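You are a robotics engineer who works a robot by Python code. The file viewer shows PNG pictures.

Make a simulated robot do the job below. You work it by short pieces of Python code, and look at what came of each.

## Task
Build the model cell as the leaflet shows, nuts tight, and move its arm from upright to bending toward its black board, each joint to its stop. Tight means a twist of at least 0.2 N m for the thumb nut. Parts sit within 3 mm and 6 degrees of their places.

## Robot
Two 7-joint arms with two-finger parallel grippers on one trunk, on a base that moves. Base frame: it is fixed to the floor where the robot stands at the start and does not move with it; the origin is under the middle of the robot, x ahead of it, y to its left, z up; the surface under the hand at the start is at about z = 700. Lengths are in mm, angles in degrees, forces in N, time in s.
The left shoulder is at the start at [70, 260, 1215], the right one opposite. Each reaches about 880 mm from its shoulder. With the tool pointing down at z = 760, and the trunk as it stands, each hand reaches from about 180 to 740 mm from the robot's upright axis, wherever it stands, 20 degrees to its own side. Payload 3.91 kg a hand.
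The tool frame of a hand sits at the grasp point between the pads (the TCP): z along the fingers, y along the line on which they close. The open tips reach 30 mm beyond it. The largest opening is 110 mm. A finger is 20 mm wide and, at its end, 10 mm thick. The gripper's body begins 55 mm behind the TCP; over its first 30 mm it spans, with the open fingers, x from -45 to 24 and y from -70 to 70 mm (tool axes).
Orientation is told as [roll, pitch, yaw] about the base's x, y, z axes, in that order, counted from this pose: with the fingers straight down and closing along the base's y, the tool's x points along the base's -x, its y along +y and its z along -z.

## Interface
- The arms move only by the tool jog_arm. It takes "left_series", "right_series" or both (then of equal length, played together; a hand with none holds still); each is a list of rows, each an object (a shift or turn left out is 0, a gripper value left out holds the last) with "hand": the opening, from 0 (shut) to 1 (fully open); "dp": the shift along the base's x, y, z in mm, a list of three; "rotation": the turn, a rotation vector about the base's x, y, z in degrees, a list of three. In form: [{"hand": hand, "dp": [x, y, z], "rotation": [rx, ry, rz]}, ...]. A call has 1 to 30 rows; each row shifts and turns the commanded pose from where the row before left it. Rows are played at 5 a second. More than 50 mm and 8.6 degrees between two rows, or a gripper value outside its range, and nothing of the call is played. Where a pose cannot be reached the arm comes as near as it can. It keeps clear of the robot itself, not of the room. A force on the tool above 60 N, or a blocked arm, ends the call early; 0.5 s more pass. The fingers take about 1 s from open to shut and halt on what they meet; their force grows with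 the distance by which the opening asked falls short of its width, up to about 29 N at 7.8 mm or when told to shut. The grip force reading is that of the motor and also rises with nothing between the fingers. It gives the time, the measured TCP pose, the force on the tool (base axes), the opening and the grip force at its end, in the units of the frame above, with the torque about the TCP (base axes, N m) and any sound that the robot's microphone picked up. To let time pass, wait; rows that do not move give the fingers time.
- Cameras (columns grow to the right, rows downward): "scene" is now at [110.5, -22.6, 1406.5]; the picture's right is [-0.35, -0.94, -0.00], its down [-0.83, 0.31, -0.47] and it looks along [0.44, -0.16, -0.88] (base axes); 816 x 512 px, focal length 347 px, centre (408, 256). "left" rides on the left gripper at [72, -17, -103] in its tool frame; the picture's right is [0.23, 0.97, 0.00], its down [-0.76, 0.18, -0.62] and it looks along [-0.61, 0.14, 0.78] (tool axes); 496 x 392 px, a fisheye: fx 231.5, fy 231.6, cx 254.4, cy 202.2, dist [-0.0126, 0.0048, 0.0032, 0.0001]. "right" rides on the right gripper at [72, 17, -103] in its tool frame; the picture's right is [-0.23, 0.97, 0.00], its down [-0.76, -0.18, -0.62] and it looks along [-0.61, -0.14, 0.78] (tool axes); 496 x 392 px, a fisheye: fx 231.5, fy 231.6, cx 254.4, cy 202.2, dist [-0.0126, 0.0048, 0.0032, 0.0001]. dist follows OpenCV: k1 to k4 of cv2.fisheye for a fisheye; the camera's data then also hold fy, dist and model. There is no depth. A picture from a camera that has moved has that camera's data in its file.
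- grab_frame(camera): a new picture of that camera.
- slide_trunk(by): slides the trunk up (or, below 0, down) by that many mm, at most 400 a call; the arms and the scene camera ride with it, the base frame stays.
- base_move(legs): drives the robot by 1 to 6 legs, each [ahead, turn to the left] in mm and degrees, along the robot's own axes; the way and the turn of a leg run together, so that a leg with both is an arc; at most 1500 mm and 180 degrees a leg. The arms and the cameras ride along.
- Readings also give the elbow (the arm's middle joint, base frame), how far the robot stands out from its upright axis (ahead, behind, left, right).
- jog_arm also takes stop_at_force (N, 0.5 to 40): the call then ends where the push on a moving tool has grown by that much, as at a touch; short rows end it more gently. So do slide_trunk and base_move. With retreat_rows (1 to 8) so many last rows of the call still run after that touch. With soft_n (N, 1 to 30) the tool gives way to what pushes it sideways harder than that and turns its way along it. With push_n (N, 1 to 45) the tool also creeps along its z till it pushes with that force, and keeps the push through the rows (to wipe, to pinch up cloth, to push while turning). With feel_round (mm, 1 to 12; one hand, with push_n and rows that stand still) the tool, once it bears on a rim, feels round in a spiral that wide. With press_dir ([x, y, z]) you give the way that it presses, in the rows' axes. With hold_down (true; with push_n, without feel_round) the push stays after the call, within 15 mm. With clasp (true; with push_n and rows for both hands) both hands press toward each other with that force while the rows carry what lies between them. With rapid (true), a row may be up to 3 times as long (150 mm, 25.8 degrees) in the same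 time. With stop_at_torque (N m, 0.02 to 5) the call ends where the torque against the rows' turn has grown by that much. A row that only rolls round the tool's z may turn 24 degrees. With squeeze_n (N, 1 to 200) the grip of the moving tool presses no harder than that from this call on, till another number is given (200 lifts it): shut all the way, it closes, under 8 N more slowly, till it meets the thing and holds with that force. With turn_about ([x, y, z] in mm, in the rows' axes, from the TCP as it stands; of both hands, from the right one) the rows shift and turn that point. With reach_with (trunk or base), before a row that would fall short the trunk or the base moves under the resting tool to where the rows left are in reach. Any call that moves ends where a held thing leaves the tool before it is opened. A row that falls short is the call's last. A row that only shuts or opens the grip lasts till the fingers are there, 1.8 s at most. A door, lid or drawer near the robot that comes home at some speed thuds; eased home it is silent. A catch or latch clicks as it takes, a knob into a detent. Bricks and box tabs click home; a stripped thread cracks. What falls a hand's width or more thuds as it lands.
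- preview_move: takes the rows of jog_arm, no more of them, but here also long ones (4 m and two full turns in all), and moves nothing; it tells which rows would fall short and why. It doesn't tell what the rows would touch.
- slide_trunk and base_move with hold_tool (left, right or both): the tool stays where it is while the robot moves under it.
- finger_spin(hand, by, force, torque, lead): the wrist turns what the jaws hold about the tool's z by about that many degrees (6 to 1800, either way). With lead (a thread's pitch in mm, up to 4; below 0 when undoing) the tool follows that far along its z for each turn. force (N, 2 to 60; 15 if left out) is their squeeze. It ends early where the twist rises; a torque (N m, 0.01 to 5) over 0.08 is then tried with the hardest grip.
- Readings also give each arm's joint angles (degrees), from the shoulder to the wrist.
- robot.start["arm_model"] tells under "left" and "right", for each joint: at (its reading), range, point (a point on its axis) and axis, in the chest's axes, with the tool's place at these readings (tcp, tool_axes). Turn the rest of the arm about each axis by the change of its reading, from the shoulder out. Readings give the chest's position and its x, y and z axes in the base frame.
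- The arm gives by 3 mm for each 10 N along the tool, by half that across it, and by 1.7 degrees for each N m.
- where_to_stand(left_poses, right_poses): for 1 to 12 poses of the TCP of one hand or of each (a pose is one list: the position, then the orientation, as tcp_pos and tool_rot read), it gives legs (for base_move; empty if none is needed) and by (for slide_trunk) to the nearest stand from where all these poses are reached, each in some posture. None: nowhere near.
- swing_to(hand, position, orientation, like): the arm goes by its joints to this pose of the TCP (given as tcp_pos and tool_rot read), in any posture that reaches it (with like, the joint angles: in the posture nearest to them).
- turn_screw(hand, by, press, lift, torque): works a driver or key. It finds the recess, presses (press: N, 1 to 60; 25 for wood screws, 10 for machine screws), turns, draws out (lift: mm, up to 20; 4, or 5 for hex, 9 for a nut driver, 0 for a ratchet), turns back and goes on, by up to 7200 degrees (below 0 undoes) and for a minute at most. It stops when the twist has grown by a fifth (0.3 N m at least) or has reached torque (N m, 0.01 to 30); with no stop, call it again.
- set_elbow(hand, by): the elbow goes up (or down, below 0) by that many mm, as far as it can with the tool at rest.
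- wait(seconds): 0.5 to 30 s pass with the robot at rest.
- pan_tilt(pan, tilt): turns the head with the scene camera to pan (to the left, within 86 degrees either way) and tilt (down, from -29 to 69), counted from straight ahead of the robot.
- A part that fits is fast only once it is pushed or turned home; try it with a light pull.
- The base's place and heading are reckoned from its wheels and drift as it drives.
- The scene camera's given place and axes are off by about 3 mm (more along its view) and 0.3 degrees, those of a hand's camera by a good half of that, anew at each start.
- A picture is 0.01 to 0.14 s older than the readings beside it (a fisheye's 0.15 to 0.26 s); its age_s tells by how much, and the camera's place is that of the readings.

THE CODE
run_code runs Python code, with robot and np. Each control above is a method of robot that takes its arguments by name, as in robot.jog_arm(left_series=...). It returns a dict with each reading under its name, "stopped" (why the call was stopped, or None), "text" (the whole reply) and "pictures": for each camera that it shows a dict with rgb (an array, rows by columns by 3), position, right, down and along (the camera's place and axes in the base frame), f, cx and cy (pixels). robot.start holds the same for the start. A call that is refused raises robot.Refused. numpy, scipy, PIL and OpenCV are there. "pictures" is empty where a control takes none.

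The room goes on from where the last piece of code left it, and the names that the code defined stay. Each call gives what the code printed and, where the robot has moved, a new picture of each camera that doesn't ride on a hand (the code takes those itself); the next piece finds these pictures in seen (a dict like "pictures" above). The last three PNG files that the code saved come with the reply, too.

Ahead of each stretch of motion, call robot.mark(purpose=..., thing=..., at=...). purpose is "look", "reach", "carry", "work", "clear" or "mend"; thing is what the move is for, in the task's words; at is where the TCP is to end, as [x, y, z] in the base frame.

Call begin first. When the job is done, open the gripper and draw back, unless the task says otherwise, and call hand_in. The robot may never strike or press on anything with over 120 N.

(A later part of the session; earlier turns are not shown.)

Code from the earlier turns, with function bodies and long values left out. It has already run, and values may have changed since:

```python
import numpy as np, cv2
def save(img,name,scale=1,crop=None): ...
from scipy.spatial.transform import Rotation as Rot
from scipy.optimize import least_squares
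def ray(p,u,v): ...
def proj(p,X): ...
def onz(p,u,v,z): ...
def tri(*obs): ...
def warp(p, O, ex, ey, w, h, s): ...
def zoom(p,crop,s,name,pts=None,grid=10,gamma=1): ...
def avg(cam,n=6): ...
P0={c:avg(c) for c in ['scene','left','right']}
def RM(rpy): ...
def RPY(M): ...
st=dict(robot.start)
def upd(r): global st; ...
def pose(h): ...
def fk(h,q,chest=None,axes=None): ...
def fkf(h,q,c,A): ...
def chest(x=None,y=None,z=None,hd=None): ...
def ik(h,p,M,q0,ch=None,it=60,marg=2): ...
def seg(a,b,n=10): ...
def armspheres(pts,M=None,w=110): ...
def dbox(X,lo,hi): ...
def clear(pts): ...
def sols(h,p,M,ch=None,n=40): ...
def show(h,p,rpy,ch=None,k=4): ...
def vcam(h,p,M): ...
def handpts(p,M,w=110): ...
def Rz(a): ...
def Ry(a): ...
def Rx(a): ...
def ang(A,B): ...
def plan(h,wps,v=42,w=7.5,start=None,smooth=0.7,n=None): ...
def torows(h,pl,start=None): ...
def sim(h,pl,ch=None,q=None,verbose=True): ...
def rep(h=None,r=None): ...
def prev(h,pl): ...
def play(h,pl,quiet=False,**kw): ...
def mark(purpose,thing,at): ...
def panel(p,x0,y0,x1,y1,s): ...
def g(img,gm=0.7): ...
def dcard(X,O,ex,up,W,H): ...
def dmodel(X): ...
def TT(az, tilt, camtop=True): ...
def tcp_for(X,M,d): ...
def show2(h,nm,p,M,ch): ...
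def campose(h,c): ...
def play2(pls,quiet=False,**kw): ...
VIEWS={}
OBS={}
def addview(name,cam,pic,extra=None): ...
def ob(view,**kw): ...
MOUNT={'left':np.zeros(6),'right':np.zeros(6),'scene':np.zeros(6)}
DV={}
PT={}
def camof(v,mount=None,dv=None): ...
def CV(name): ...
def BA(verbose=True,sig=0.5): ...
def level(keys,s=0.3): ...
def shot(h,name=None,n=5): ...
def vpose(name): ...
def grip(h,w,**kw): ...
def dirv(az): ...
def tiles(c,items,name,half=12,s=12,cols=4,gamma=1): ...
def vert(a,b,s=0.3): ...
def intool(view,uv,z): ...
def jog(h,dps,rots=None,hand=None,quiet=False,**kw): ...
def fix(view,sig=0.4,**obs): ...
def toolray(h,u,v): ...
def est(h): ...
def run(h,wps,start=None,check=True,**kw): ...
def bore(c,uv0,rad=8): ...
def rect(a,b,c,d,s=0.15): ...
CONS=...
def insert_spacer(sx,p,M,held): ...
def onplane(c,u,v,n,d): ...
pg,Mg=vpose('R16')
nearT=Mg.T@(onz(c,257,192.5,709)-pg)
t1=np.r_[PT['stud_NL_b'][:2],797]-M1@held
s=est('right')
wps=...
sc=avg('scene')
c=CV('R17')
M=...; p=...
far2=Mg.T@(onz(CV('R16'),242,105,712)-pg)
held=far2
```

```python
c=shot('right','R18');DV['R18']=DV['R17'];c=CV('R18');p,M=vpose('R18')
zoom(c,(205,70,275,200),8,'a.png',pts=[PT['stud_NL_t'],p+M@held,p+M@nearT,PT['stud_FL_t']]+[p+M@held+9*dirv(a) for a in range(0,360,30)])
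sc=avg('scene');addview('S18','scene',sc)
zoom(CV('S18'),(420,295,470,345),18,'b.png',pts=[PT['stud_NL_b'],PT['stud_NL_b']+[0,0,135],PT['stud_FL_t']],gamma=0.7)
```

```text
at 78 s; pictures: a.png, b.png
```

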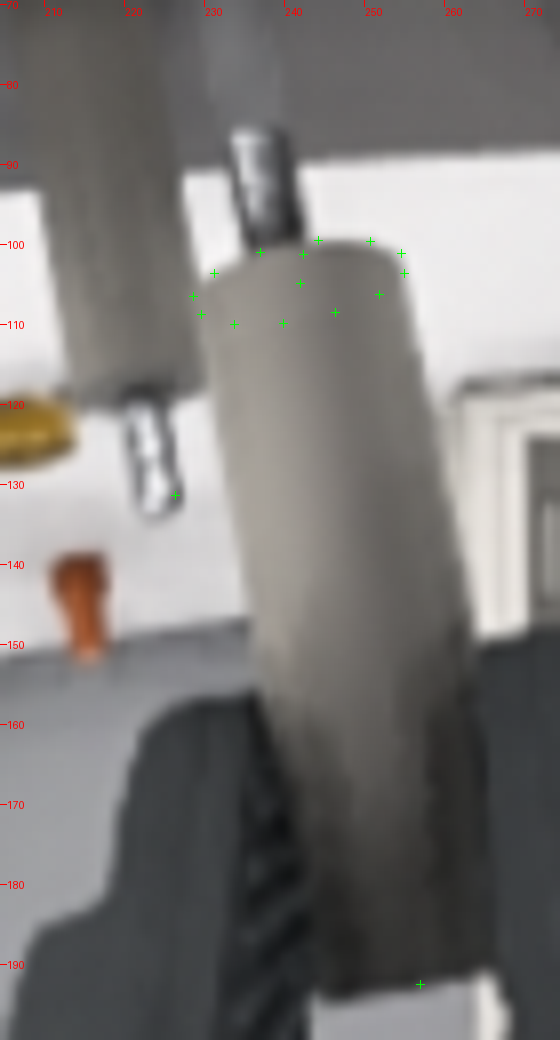

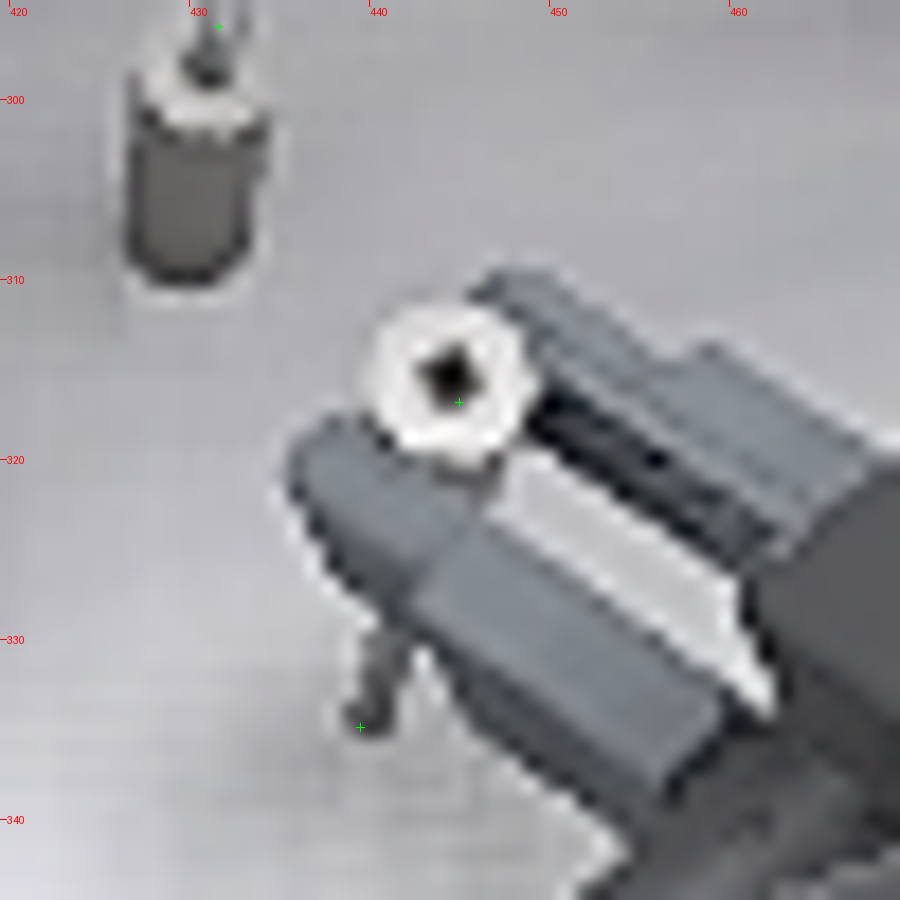

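```python
mark('work','spacer',p+[0,-1.5,-76])
jog('right',[[-0.5,-1.5,0.5]],quiet=True)
r=upd(robot.jog_arm(right_series=[{}]*3,push_n=6,feel_round=2.5,press_dir=[0,0,-1]));rep('right',r)
p_,M_=est('right');print('foot',p_+M_@held)
c=shot('right','R19');zoom(c,(100,0,400,260),3.5,'a.png')
```

```text
right t 83.4 tcp [349.8, -173.7, 835.3] rot [0.0, -55.2, 20.1] F [-0.1, 0.1, 0.0] T [0.0, 0.0, 0.03] w 15.8 28.5 
   q [-13.9, 39.5, -73.4, 123.7, 54.6, -27.9, 5.4] elb [85.4, -477.0, 1011.1] clr 148 chest [81.9, -0.7, 1317.9]
STOPPED stopped in row 3 (right hand): it sank and bears again, or is held from two sides; the commanded pose is now the measured one
   left_mean force : [0.04, -0.07, 0.07]
   right_mean force : [-0.42, -0.07, 3.42]
   right joints allow a turn about the tool's z of : [170.0, -180.0]
   the right tool went since the first touch : [-1.3, -0.7, -12.0]
   stopped in row 3 (right hand) : it sank and bears again, or is held from two sides; the commanded pose is now the measured one
foot [ 368.64 -166.53  777.19]
at 83 s; pictures: scene, a.png
```

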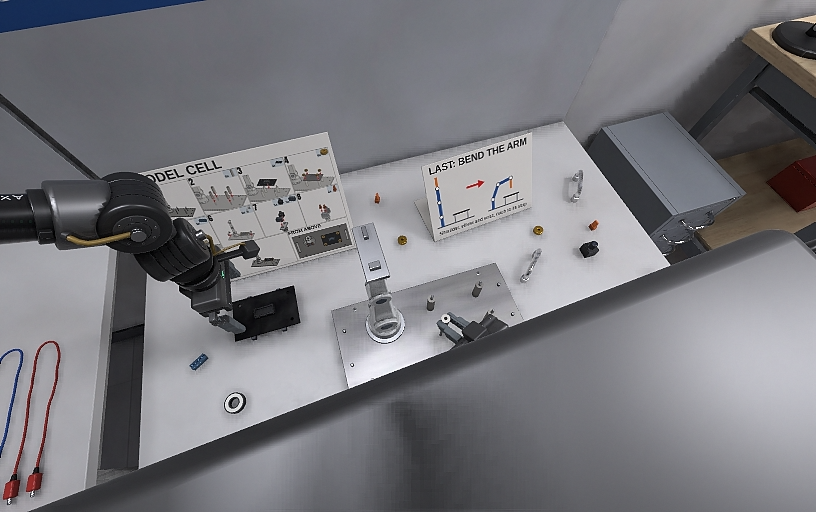

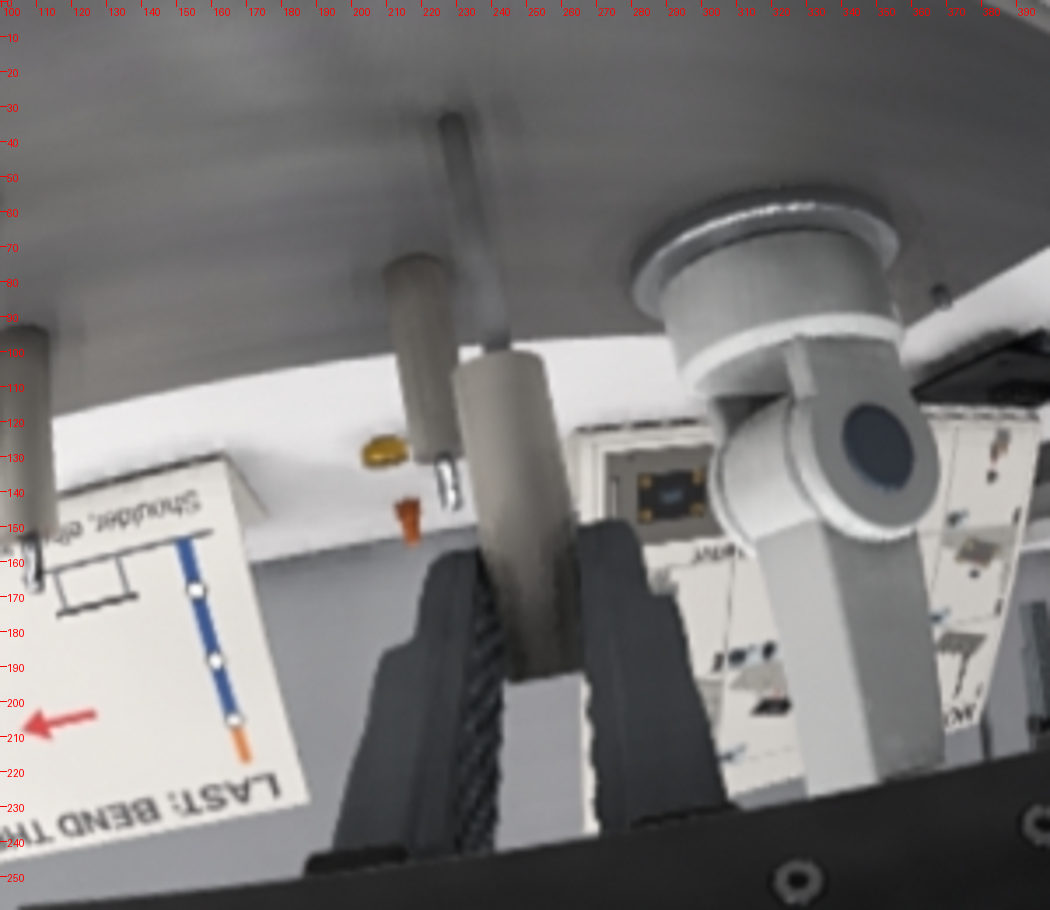

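```python
r=upd(robot.jog_arm(right_series=[{}]*3,push_n=6,feel_round=1.5,press_dir=[0,0,-1]));rep('right',r)
p_,M_=est('right');print('foot',p_+M_@held)
c=shot('right','R20');zoom(c,(100,0,400,260),3.5,'a.png')
```

```text
right t 93.3 tcp [348.1, -173.1, 774.6] rot [-0.3, -56.1, 20.1] F [2.3, -1.3, 1.5] T [0.02, 0.19, -0.05] w 15.8 29.3 
   q [-12.9, 36.8, -73.2, 109.8, 50.2, -20.7, 15.1] elb [89.4, -463.8, 1003.1] clr 137 chest [82.1, -0.7, 1318.0]
   left_mean force : [0.1, 0.04, -0.03]
   right_mean force : [0.31, -0.17, 0.95]
   right joints allow a turn about the tool's z of : [160.0, -190.0]
   the right tool went since the first touch : [-0.6, 0.9, -60.3]
foot [ 368.2  -166.4   716.97]
at 93 s; pictures: scene, a.png
```

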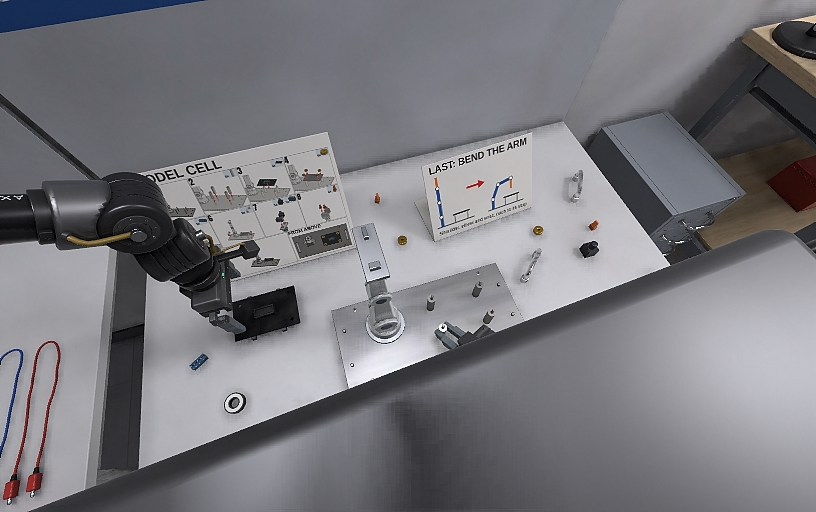

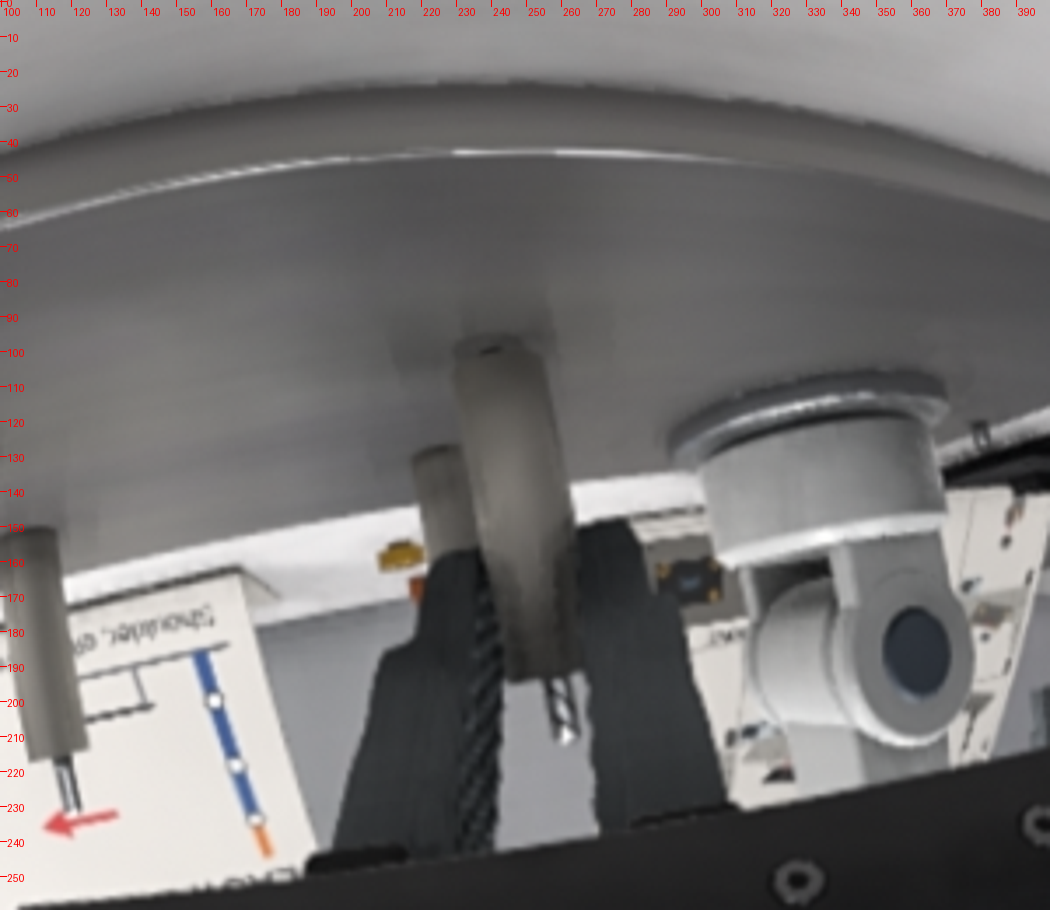

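```python
r=jog('right',[[0,0,-1.5]]*4,stop_at_force=4)
p,M=est('right');print('foot',p+M@held)
mark('clear','spacer',p+[0,0,60])
grip('right',40)
def chest_at(bx,by,hd,z): return np.array([bx,by,z],float),Rz(hd)
def trace(h,pl,ch,q,w=110,step=1,show=True):
    out=[]
    for p_,M_,_ in pl:
        q,e,pts=ik(h,p_,M_,q,ch);out.append((p_,q.copy(),e,clear(pts),dmodel(handpts(p_,M_,w)).min(),pts[3]))
    if show:
        for o in out[::step]+[out[-1]]:print('  ',o[0].round(),o[1].round(),'e%.0f clr %.0f %.0f'%o[2:5],o[5].round())
    return out
qL=np.array(st['left_joint angles']);pL,MLc=pose('left')
Mb=RM([0,0,87])
for hd,z in[(-40,1380),(-55,1380),(-70,1380),(-55,1320)]:
    q=qL.copy()
    for a in np.linspace(0,1,8):q,e,pts=ik('left',np.array([565,205,830.]),Mb,q,chest_at(82,0,hd*a,1318+(z-1318)*a))
    ch=chest_at(82,0,hd,z)
    pl=plan('left',[([600,80,850],Mb),([600,-110,860],Mb),([500,-215,850],Mb),([401,-226,830],Mb),([401,-226,795],Mb)],start=(np.array([565,205,830.]),Mb,110))
    o=trace('left',pl,ch,q,show=False)
    print(hd,z,'start',q.round(),'e%.0f'%e,'min clr %.0f hand %.0f err %.0f'%(min(a[3] for a in o),min(a[4] for a in o),max(a[2] for a in o)),'end',o[-1][1].round(),o[-1][5].round(),'%.0f'%o[-1][3])
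    show2('left','place',[401,-226,795],Mb,ch);show2('left','chip',[508,372,735],RM([0,0,120]),ch);show2('left','nut1',[318,159,735],RM([0,0,90]),ch)
```

```text
right t 94.7 tcp [350.0, -172.8, 770.9] rot [-0.4, -56.0, 20.1] F [0.9, -0.8, 1.0] T [0.03, 0.01, -0.04] w 15.8 29.1 
   q [-12.9, 36.6, -73.1, 108.9, 49.9, -20.3, 15.6] elb [90.4, -460.8, 1002.2] clr 137 chest [82.0, -0.7, 1317.9]
STOPPED stopped in row 4 (right hand): the force on the tool changed by as much as was asked; the commanded pose now lies on the row's line, as far along as the tool got
   right joints allow a turn about the tool's z of : [160.0, -190.0]
   stopped in row 4 (right hand) : the force on the tool changed by as much as was asked; the commanded pose now lies on the row's line, as far along as the tool got
foot [ 369.06 -165.89  712.99]
right t 95.5 tcp [347.2, -172.2, 770.9] rot [-0.4, -56.0, 20.1] F [0.2, -0.4, -0.3] T [-0.02, 0.01, 0.01] w 39.7 0.0 
   q [-13.0, 36.5, -73.1, 108.9, 50.0, -20.2, 15.5] elb [87.6, -461.4, 1004.2] clr 137 chest [82.0, -0.6, 1318.0]
   left_mean force : [0.08, 0.13, -0.04]
   right_mean force : [0.5, -0.3, 0.59]
   right joints allow a turn about the tool's z of : [160.0, -190.0]
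-40 1380 start [  64.   69. -135.  110.  -24.  -27. -116.] e0 min clr 36 hand 38 err 0 end [  62.   -1. -120.   77.  -56.  -21.  -64.] [ 533.  -80. 1191.] 36
  place hi 80 [  73  -11 -145   81  -37   -9  -47] | mid -37 [ 44   5 -84  72 -74 -43 -85] | lo 30 [  8  -8 -44  79  49 -90 123]
  chip hi - | mid 179 [  -7   71  -77   87   -6  -15 -113] | lo 179 [ -42   44    7   84  -42  -27 -150]
  nut1 hi 156 [  24   44 -122  109   -1  -59 -117] | mid - | lo 156 [-46  -6   9 109  -5 -63 124]
-55 1380 start [  51.   80. -141.  112.   -1.  -28. -120.] e0 min clr 54 hand 38 err 0 end [  63.   14. -121.   92.  -52.  -28.  -53.] [ 577. -134. 1194.] 70
  place hi 98 [  73    4 -145   94  -35  -20  -39] | mid 21 [ 49  20 -95  89 -67 -38 -65] | lo 10 [  2   2 -38  91  54 -94 126]
  chip hi 179 [  12   62 -143   80   36  -19  -81] | mid 179 [ -35   67  -65   82   12  -11 -107] | lo 179 [ -51   21   38   77  -48  -28 -170]
  nut1 hi 156 [  12   45 -125  107   26  -59 -123] | mid 156 [ -40   39  -46  107   12  -53 -168] | lo 156 [-49 -21  30 107 -17 -55 125]
-70 1380 start [  25.   78. -145.  107.   32.  -26. -117.] e0 min clr 54 hand 38 err 0 end [  59.   30. -120.  103.  -49.  -36.  -46.] [ 604. -186. 1189.] 98
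  place hi 98 [  63   27 -128  103  -44  -34  -43] | mid 67 [ 46  34 -98 102 -61 -41 -54] | lo -2 [-11   5 -20 104  33 -93 145]
  chip hi 167 [ -15   52 -135   65   51  -23  -67] | mid 179 [-32  56 -98  68  39 -12 -84] | lo 179 [ -63   19   28   69  -34   -8 -161]
  nut1 hi 43 [  11   36 -144  102   48  -62 -110] | mid 156 [ -36   42  -69  103   32  -48 -151] | lo 156 [-57 -20  29 104 -20 -44 142]
-55 1320 start [  66.   93. -142.  122.  -15.  -29. -123.] e0 min clr 54 hand 38 err 0 end [  70.   15. -121.  103.  -58.  -27.  -42.] [ 592. -148. 1178.] 77
  place hi 73 [  69   16 -119  103  -60  -27  -43] | mid 30 [ 56  20 -98 101 -76 -35 -50] | lo -4 [   0  -20   13  101  -72 -110 -161]
  chip hi 179 [  17   71 -145   93   38  -20  -91] | mid 179 [ -37   76  -71   94   19  -15 -105] | lo 179 [ -61   71  -35   95    8  -14 -112]
  nut1 hi 142 [  17   46 -138  119   50  -66 -139] | mid 156 [ -31   50  -69  120   29  -61 -165] | lo 156 [-56 -18  27 120 -27 -61 138]
at 96 s; pictures: scene
```

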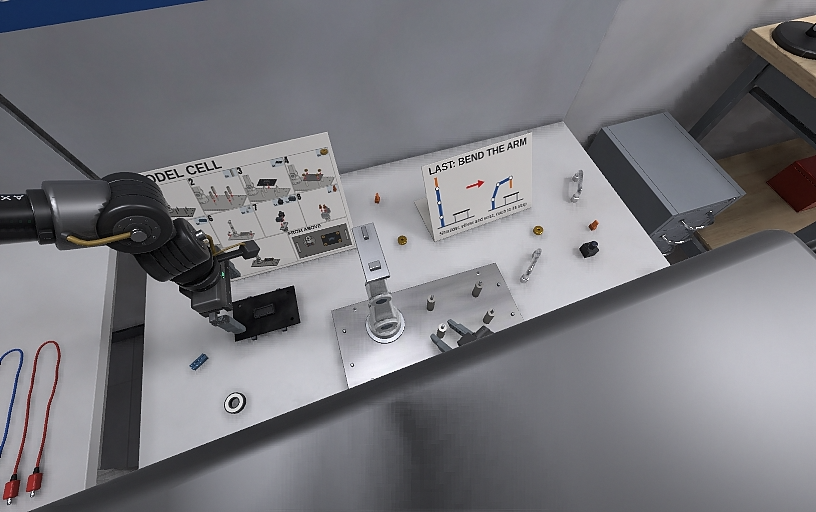

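```python
c=shot('left','L3')
tiles(c,[(k,PT[k]) for k in['bFR','bNR','bFL','bNL','hFR','hNR','hFL','hNL']]+[('tipA',(175,141)),('tipB',(335,175)),('tipB2',(326,194)),('tipA2',(174,164))],'a.png',gamma=0.6)
tiles(CV('R14'),[('tipA',(222,159)),('tipB',(278,147)),('tipA2',(231,183))],'b.png',gamma=0.6)
tiles(CV('R'),[('tipA',(171,172)),('tipB',(338,137)),('tipA2',(181,193)),('tipB2',(338,162))],'c.png',gamma=0.6)
```

```text
at 96 s; pictures: a.png, b.png, c.png
```

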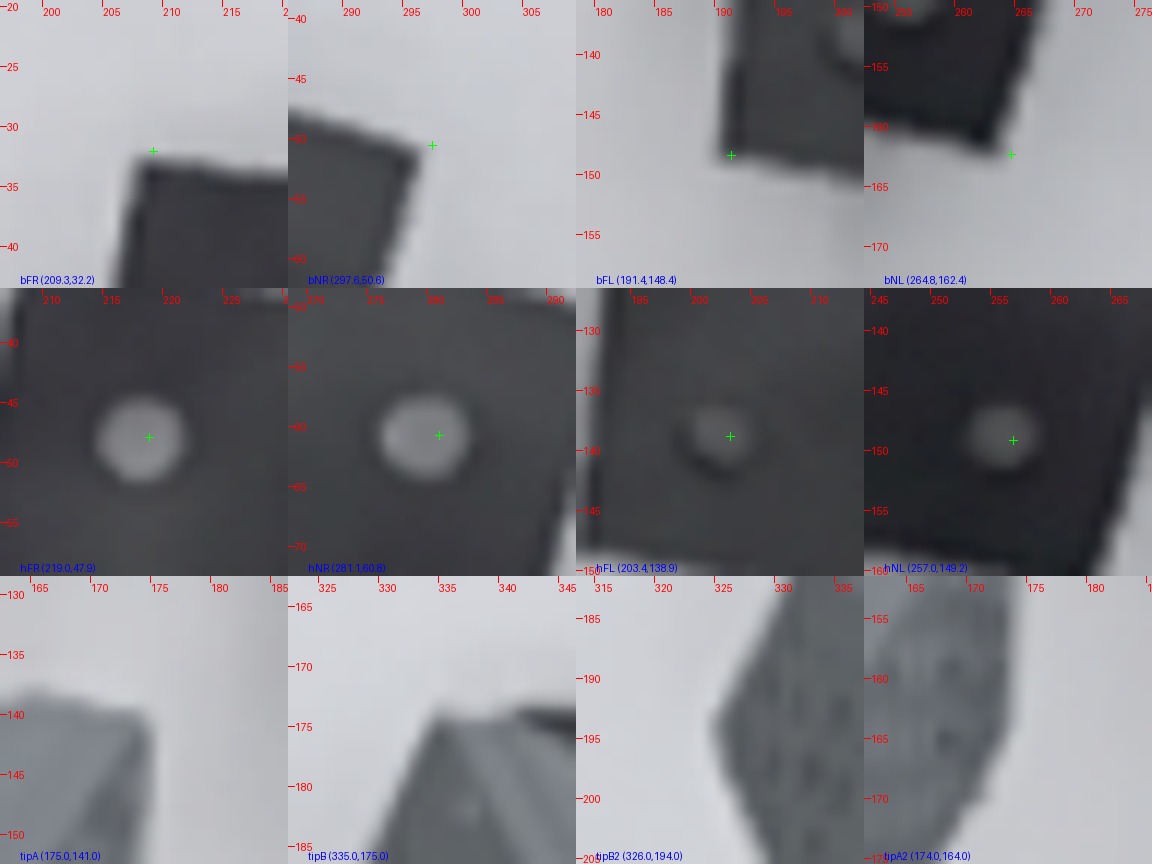

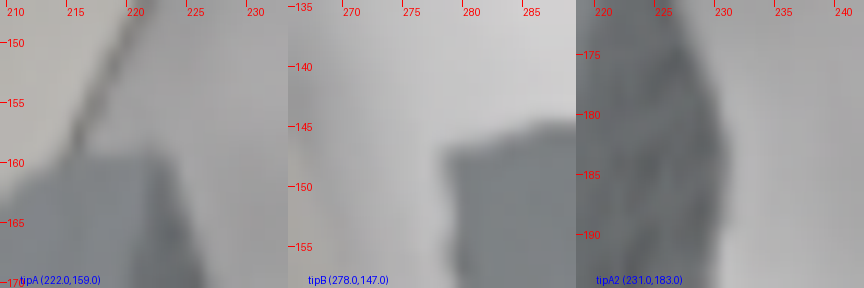

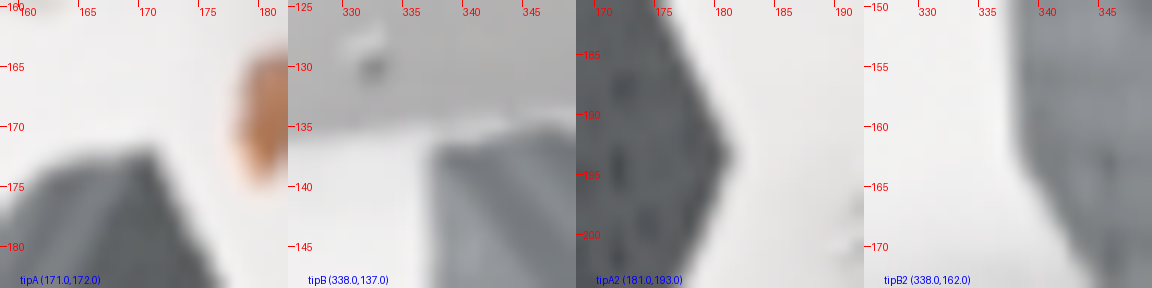

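```python
cl=toolray('left',0,0);cr=toolray('right',0,0)
print('left tips',[onz(cl,*uv,30).round(1) for uv in[(175,140),(334.5,174),(324.7,194),(173.7,164)]])
print('right tips',[onz(cr,*uv,30).round(1) for uv in[(171.3,171.5),(337.3,136.8),(181.6,193.4),(337.8,162.5)]])
VIEWS['L3']['sig']=[2.5]*3+[.15]*3
pL,MLc=fix('L3',bFR=(207.8,32.6),bNR=(296.5,51),bFL=(190.2,148.6),bNL=(263.8,162.3),hFR=(218.1,48.1),hNR=(279.9,61),hFL=(202.3,139),hNL=(255.9,149.1))
H=np.array([PT[k] for k in['hFR','hNR','hFL','hNL']]);bc=H.mean(0)
byaw=np.degrees(np.arctan2(*((H[0]+H[2]-H[1]-H[3])[[1,0]])));print(bc,byaw,RPY(MLc),np.linalg.norm(H[0]-H[1]),np.linalg.norm(H[0]-H[2]))
SB=np.array([PT[k] for k in['stud_FR_b','stud_NR_b','stud_FL_b','stud_NL_b']]);sc0=SB.mean(0);syaw=np.degrees(np.arctan2(*((SB[0]+SB[2]-SB[1]-SB[3])[[1,0]])));print(sc0,syaw,np.linalg.norm(SB[0]-SB[1]),np.linalg.norm(SB[0]-SB[2]))
Mb=RM([0,0,90+byaw]);tb=np.r_[bc[:2],772]
sR=est('right')
Mn=RM([0,0,120])
plR=plan('right',[(sR[0]-sR[1][:,2]*35+[0,0,25],sR[1],None,20),([335,-260,880],Rot.from_rotvec(Rot.from_matrix(Mn@sR[1].T).as_rotvec()*0.3).as_matrix()@sR[1]),([390,-440,890],Mn,50)],start=sR)
trace('right',plR,chest(),np.array(st['right_joint angles']),40,3)
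plL=plan('left',[(tb+[0,0,30],Mb,None,20),(tb,Mb,None,15)],start=(pL,MLc))
print(robot.preview_move(right_series=torows('right',plR,sR))['text'],robot.preview_move(left_series=torows('left',plL,(pL,MLc)))['text'])
```

```text
left tips [array([  9. , -54.6,  30. ]), array([ 8.1, 57. , 30. ]), array([-10.1,  56.9,  30. ]), array([ -9.3, -54.5,  30. ])]
right tips [array([  9.1, -56.3,  30. ]), array([ 8.7, 56.8, 30. ]), array([-10.2, -56.6,  30. ]), array([-10.4,  56.2,  30. ])]
fix L3 [-1.22 -0.53  0.2   0.01  0.03  0.03] res [ 0.4 -0.1 -0.2 -0.2  0.3 -0.1 -0.1  0.2 -0.3  0.1 -0.  -0.   0.1 -0.  -0.   0.2]
[565.11 204.45 714.16] -3.139003560016221 [-0.45 -0.34 86.87] 70.03117697008878 115.98077225026935
[ 400.83 -225.87  711.54] -3.1684231621546064 70.35376852249946 116.4409216250276
   [ 344. -174.  776.] [-14.  37. -73. 110.  51. -20.  14.] e0 clr 142 61 [  84. -464. 1005.]
   [ 323. -190.  819.] [-17.  42. -74. 121.  53. -23.   7.] e0 clr 178 87 [  73. -494. 1029.]
   [ 331. -238.  862.] [ -9.  60. -76. 134.  39. -34.   6.] e0 clr 204 133 [ 125. -572. 1103.]
   [ 344. -289.  882.] [  8.  75. -77. 136.   7. -37.  21.] e0 clr 232 185 [ 176. -618. 1192.]
   [ 359. -338.  884.] [ 24.  79. -75. 133. -27. -31.  29.] e0 clr 261 239 [ 200. -626. 1229.]
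   [ 374. -389.  887.] [ 35.  77. -72. 129. -53. -26.  25.] e0 clr 289 254 [ 223. -623. 1233.]
   [ 388. -435.  890.] [ 42.  74. -72. 123. -71. -24.  14.] e0 clr 288 242 [ 248. -616. 1227.]
   [ 390. -440.  890.] [ 43.  74. -72. 123. -73. -25.  13.] e0 clr 285 241 [ 251. -615. 1226.]
every row is in reach every row is in reach
at 96 s; pictures: scene
```

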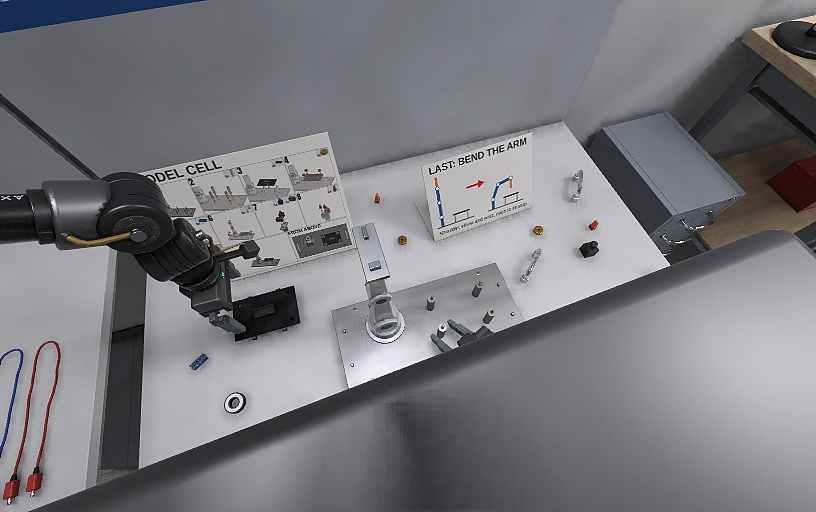

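```python
TIPS={'left':[(175,140),(334.5,174),(324.7,194),(173.7,164)],'right':[(171.3,171.5),(337.3,136.8),(181.6,193.4),(337.8,162.5)]}
def tipstat(h,m):
    c=camof(dict(cam=h,pic=P0[h],p=np.zeros(3),M=np.eye(3)),m);X=np.array([onz(c,*uv,30) for uv in TIPS[h]])
    return np.array([X[:,0].mean(),X[:,1].mean(),np.abs(X[:,1]-X[:,1].mean()).mean()])
def mcons(m):
    a,b=tipstat('left',m[0]),tipstat('right',m[1]);return np.r_[a[1]/.15,b[1]/.15,(a[0]-b[0])/.2,(a[2]-b[2])/.15,(a[0]+b[0])/2/.5]
import inspect
def BA(verbose=True,sig=0.5):
    cnt={}
    for (v,k) in OBS: cnt.setdefault(k,[]).append(v)
    pts=[k for k in cnt if len(cnt[k])>1];vs=[v for v in VIEWS if any(v in cnt[k] for k in pts)];cs=list(MOUNT)
    x0=np.r_[np.concatenate([MOUNT[c] for c in cs]),np.concatenate([DV.get(v,np.zeros(6)) for v in vs]),np.concatenate([PT[k] if k in PT else tri(*[(CV(v),*OBS[(v,k)]) for v in cnt[k]])[0] for k in pts])]
    byv={v:([i for i,k in enumerate(pts) if (v,k) in OBS]) for v in vs}
    uv={v:np.array([OBS[(v,pts[i])] for i in byv[v]]) for v in vs}
    def f(x,full=False):
        m=x[:18].reshape(3,6);d=x[18:18+6*len(vs)].reshape(-1,6);X=x[18+6*len(vs):].reshape(-1,3);r=[];res={}
        for i,v in enumerate(vs):
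            e=proj(camof(VIEWS[v],m[cs.index(VIEWS[v]['cam'])],d[i]),X[byv[v]])-uv[v];res[v]=e
            e=e/sig;r.append((e/np.sqrt(np.sqrt(1+(e/2)**2))).ravel())
        r.append((m/np.array([[1.5]*3+[.25]*3]*2+[[3]*3+[.3]*3])).ravel());r.append(mcons(m))
        r.append((d/np.array([VIEWS[v].get('sig',[.8]*3+[.12]*3) for v in vs])).ravel())
        D=dict(zip(pts,X))
        for c in CONS:r.append(np.atleast_1d(c(D)))
        if full:return m,d,X,res
        return np.concatenate(r)
    s=least_squares(f,x0,method='lm',max_nfev=8*len(x0))
    m,d,X,res=f(s.x,True)
    for c,a in zip(cs,m):MOUNT[c]=a
    for v,a in zip(vs,d):DV[v]=a
    for k,a in zip(pts,X):PT[k]=a
    if verbose:
        print('mount',MOUNT)
        for v in vs:print(v,DV[v],'rms %.2f'%np.sqrt((res[v]**2).mean()),[(pts[i],e.round(1).tolist()) for i,e in zip(byv[v],res[v]) if np.abs(e).max()>1])
BA(False);print(MOUNT,tipstat('left',MOUNT['left']),tipstat('right',MOUNT['right']))
pL,MLc=vpose('L3')
H=np.array([PT[k] for k in['hFR','hNR','hFL','hNL']]);bc=H.mean(0);print(bc,pL)
tb=np.r_[bc[:2],760]
plL=plan('left',[(tb+[0,0,30],Mb,None,20),(tb,Mb,None,15)],start=(pL,MLc))
rR=torows('right',plR,sR);rL=torows('left',plL,(pL,MLc));n=max(len(rR),len(rL))
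mark('reach','board',tb)
r=upd(robot.jog_arm(left_series=[{}]*(n-len(rL))+rL,right_series=rR+[{}]*(n-len(rR))));rep(None,r)
c=shot('left','L4');print(tb,vpose('L4')[0])
zoom(c,(0,0,496,300),2.6,'a.png',pts=[PT[k] for k in PT],grid=20,gamma=0.7)
tiles(c,[(k,PT[k]) for k in['bFR','bNR','bFL','bNL','hFR','hNR','hFL','hNL']],'b.png',gamma=0.6)
```

```text
{'left': array([ 3.35, -1.21, -2.68,  0.01, -0.05,  0.04]), 'right': array([-0.3 ,  0.18,  1.49, -0.01, -0.03,  0.26]), 'scene': array([-0.15, -2.64,  1.75, -0.13, -0.04,  0.08])} [-0.37  0.06 55.97] [-0.36  0.04 56.11]
[565.62 204.53 713.67] [542.72 213.71 879.18]
left t 100.2 tcp [564.2, 206.5, 760.5] rot [0.1, 0.2, 86.8] F [-0.5, 0.2, 0.3] T [0.0, 0.03, 0.01] w 109.8 0.1 
   q [71.3, 19.7, -123.5, 79.1, -47.8, -10.2, -122.3] elb [492.2, 362.7, 1185.8] clr 130 chest [81.8, -0.8, 1317.9]
right t 100.2 tcp [390.0, -443.0, 889.4] rot [-0.2, -0.2, 119.9] F [0.1, 0.7, -0.1] T [0.01, -0.01, 0.02] w 50.0 0.0 
   q [40.7, 73.6, -68.8, 122.2, -73.2, -24.5, 12.4] elb [244.3, -615.7, 1223.2] clr 285 chest [81.8, -0.8, 1317.9]
   left joints allow a turn about the tool's z of : [60.0, -330.0]
   right joints allow a turn about the tool's z of : [160.0, -180.0]
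[565.62 204.53 760.  ] [565.3  205.6  761.06]
at 100 s; pictures: scene, a.png, b.png
```

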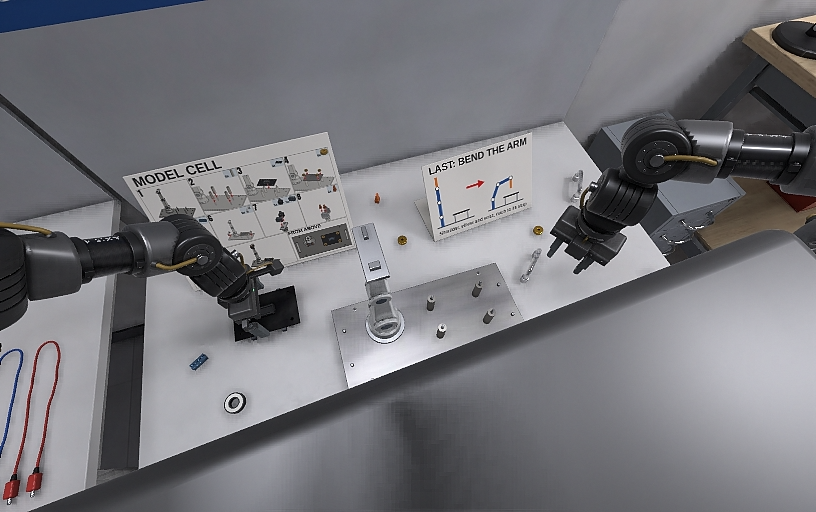

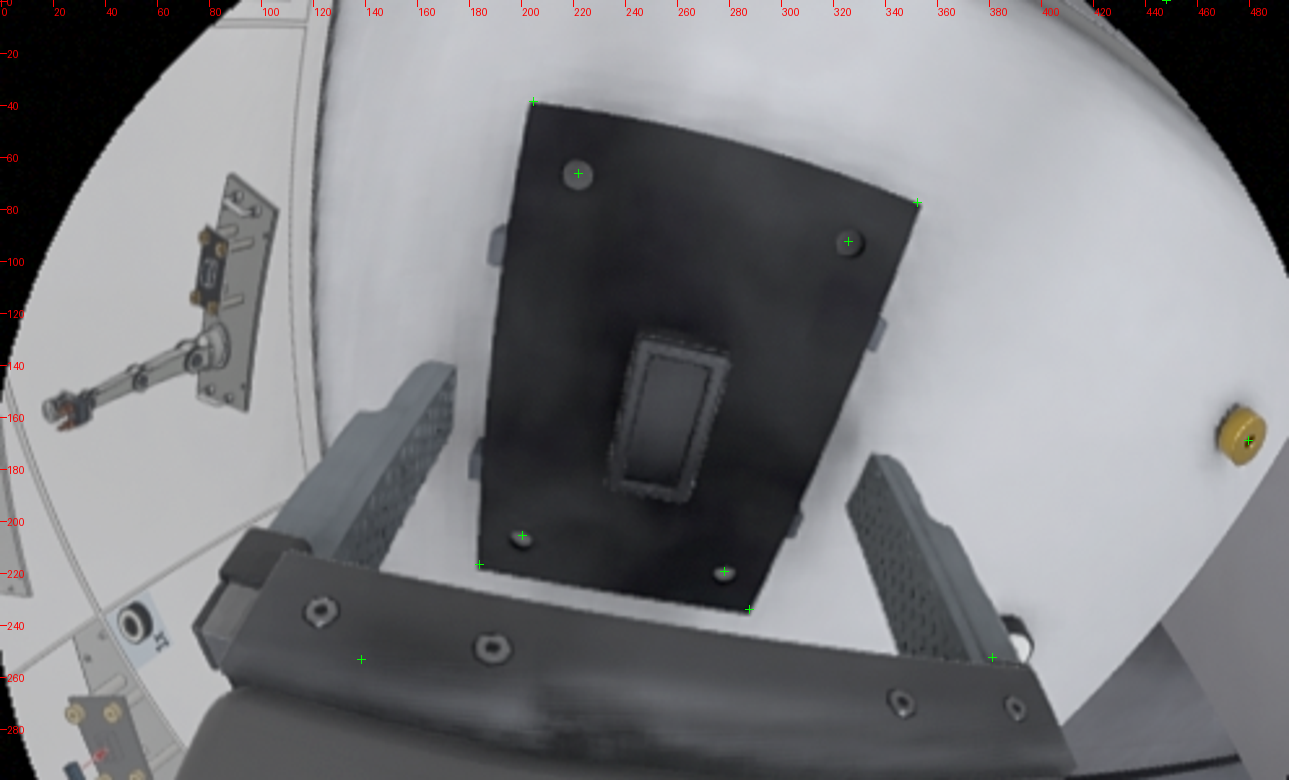

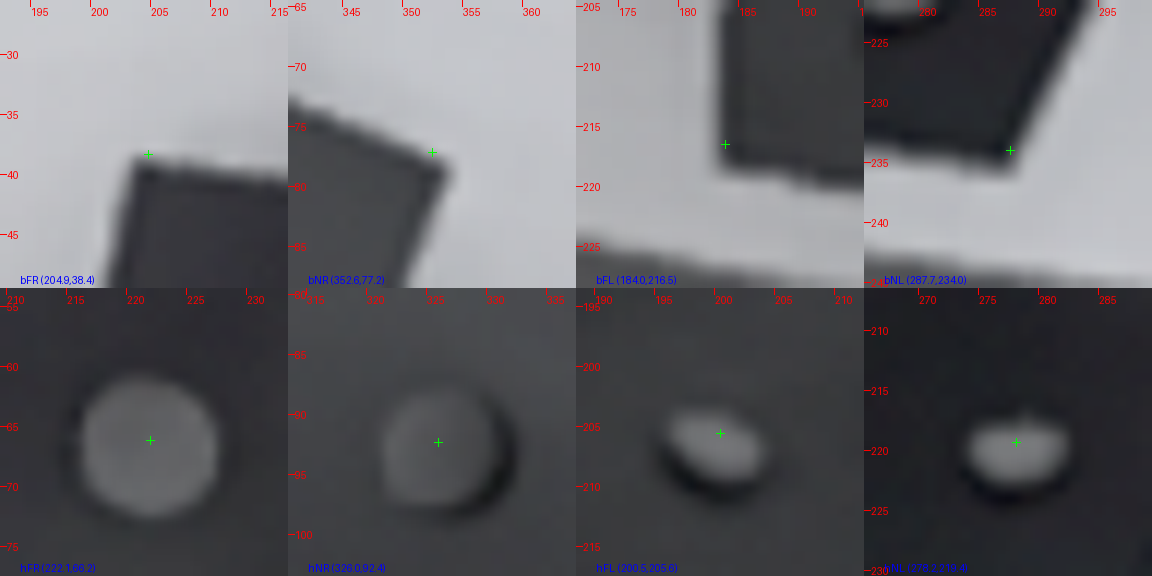

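```python
VIEWS['L4']['sig']=[2]*3+[.15]*3
pL,MLc=fix('L4',bFR=(203.5,38.5),bNR=(354.3,78.4),bFL=(183.4,218.8),bNL=(287.9,235.9),hFR=(222,66.7),hNR=(326.7,93.1),hFL=(199.9,207.4),hNL=(277.7,220.3))
print(pL,RPY(MLc))
tb=np.r_[bc[:2],733.5];d=tb-pL
r=jog('left',[[d[0],d[1],-6],[0,0,(d[2]+6)*0.4],[0,0,(d[2]+6)*0.35],[0,0,(d[2]+6)*0.25]],stop_at_force=4)
if not r['stopped']:
    grip('left',0)
    c=shot('left','L5')
    zoom(c,(0,0,496,300),2.6,'a.png',pts=[PT[k] for k in PT],grid=20,gamma=0.7)
    tiles(c,[(k,PT[k]) for k in['bFR','bNR','bFL','bNL','hFR','hNR','hFL','hNL']],'b.png',gamma=0.6)
```

```text
fix L4 [-0.01 -0.23 -2.29  0.08  0.06  0.03] res [ 0.5 -0.  -0.5 -0.4 -0.1 -0.5 -0.1 -0.1 -0.5  0.   0.2  0.3  0.1  0.   0.6  0.9]
[565.3  205.37 758.77] [-0.05  0.04 86.94]
left t 101.7 tcp [567.1, 205.5, 734.8] rot [0.1, 0.2, 86.7] F [-0.3, 0.3, 0.2] T [0.0, -0.02, -0.03] w 109.8 0.0 
   q [68.4, 18.0, -124.3, 73.8, -45.4, -9.2, -124.7] elb [486.4, 350.7, 1166.3] clr 119 chest [82.0, -0.8, 1317.9]
   left joints allow a turn about the tool's z of : [60.0, -360.0]
left t 102.7 tcp [567.1, 205.5, 734.7] rot [0.0, 0.2, 86.8] F [-0.7, -0.5, 0.0] T [-0.02, -0.01, 0.0] w 99.7 28.9 
   q [68.4, 18.0, -124.3, 73.8, -45.4, -9.3, -124.7] elb [486.4, 350.7, 1166.3] clr 119 chest [81.9, -0.7, 1317.9]
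   left_mean force : [0.01, 0.22, 0.33]
   right_mean force : [0.27, -0.08, -0.01]
   left joints allow a turn about the tool's z of : [60.0, -360.0]
at 103 s; pictures: scene, a.png, b.png
```

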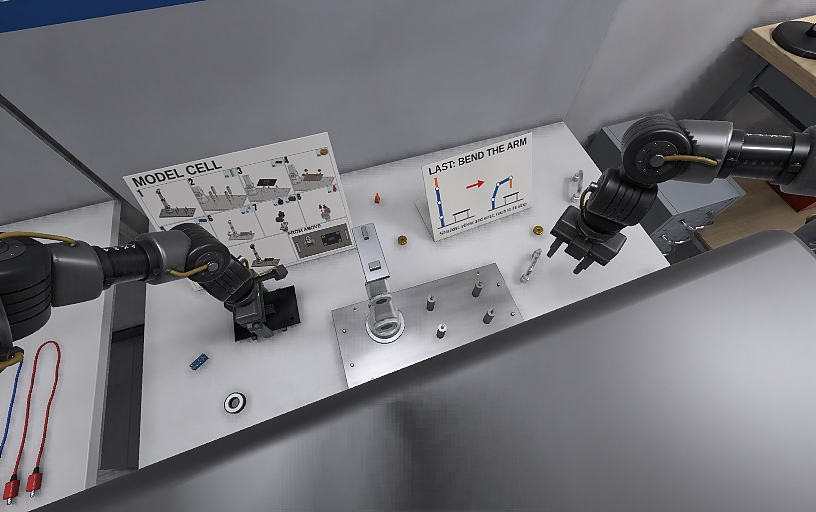

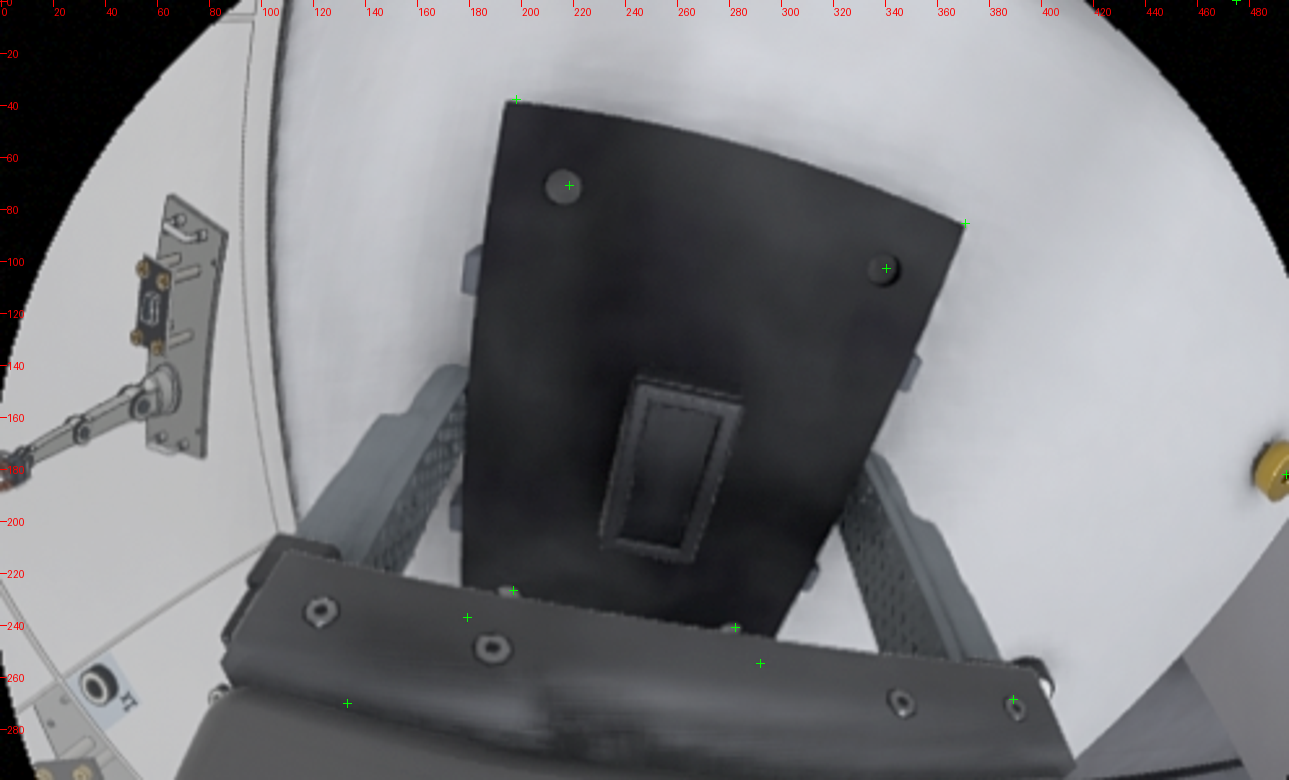

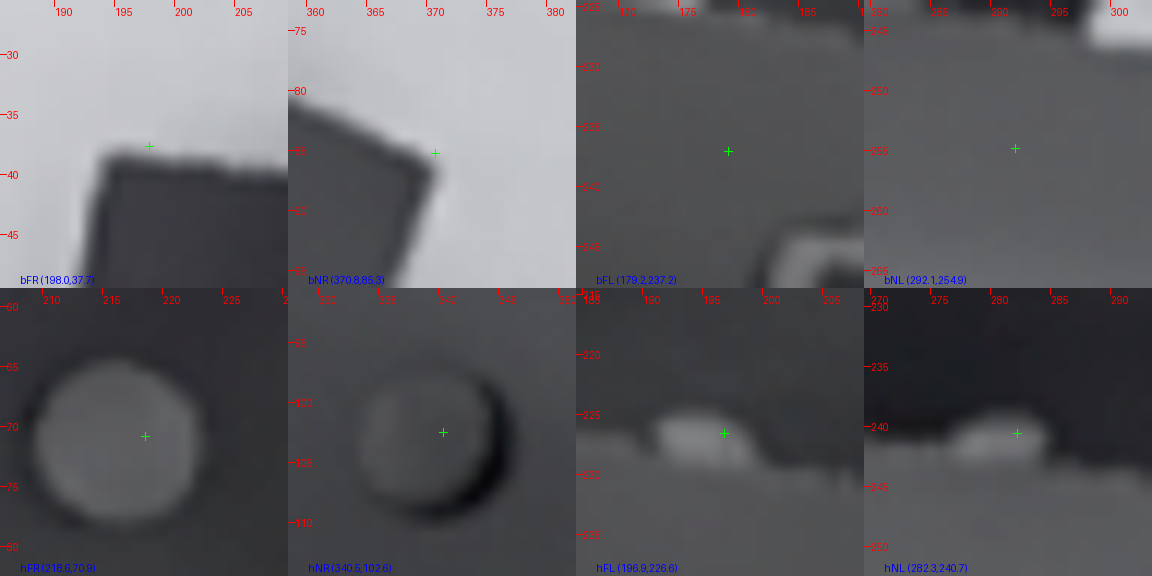

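```python
BM={'hFR':[58,-35],'hNR':[58,35],'hFL':[-58,-35],'hNL':[-58,35],'bFR':[75,-50],'bNR':[75,50],'bFL':[-75,-50],'bNL':[-75,50]}
def fitboard(obs):
    cl=toolray('left',0,0)
    def P(x,k):return Rot.from_rotvec(np.radians(x[3:])).apply(np.r_[BM[k],0.])+x[:3]
    f=lambda x:np.r_[np.concatenate([(proj(cl,P(x,k))-uv)/.4 for k,uv in obs.items()]),x[3:5]/.4]
    s=least_squares(f,[0,0,20,0,0,0.]);print('board in tool',s.x,(s.fun[:-2]*.4).round(1));return {k:P(s.x,k) for k in BM},s.x
BT,bx=fitboard(dict(bFR=(194,38.3),bNR=(371,86.3),hFR=(216.2,71.2),hNR=(339.8,103.4),hFL=(194.9,228.3),hNL=(280.6,242.4)))
mark('carry','board',[401,-226,800])
r=upd(robot.slide_trunk(by=65));rep('left',r)
r=upd(robot.base_move(legs=[[0,-55]],hold_tool='left'));rep(None,r);print(st['robot x, y, heading'])
r=upd(robot.pan_tilt(pan=28,tilt=64))
c=shot('left','L6')
zoom(c,(0,0,496,300),2.6,'a.png',pts=[PT[k] for k in PT],grid=20,gamma=0.7)
```

```text
board in tool [ 0.43  0.07 19.99 -0.01 -0.12  0.22] [ 0.1 -0.6  0.1 -0.1 -0.1  0.5 -0.4  0.2  0.1 -0.1  0.2  0. ]
left t 104.2 tcp [566.0, 204.2, 799.9] rot [0.1, 0.2, 86.7] F [0.5, -0.6, -2.0] T [-0.03, -0.03, -0.01] w 99.7 29.1 
   q [68.4, 17.8, -124.4, 73.7, -45.3, -9.2, -124.7] elb [486.8, 349.7, 1231.1] clr 146 chest [81.4, -0.5, 1383.0]
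left t 112.5 tcp [563.9, 212.5, 798.9] rot [0.0, 0.1, 87.5] F [-0.2, 0.5, -2.4] T [-0.04, 0.03, 0.03] w 99.7 28.5 
   q [42.9, 75.6, -134.8, 105.4, 1.1, -25.8, -118.9] elb [661.1, 256.5, 1283.5] clr 148 chest [81.7, -0.7, 1381.0]
right t 112.5 tcp [-92.5, -507.8, 954.2] rot [0.0, -0.2, 65.8] F [-0.7, 0.6, -0.1] T [0.0, 0.02, 0.01] w 50.0 0.0 
   q [42.9, 73.7, -71.2, 122.4, -72.9, -24.1, 12.9] elb [-316.1, -497.6, 1286.4] clr 523 chest [81.7, -0.7, 1381.0]
[80.1, -3.5, -54.2]
at 114 s; pictures: scene, a.png
```

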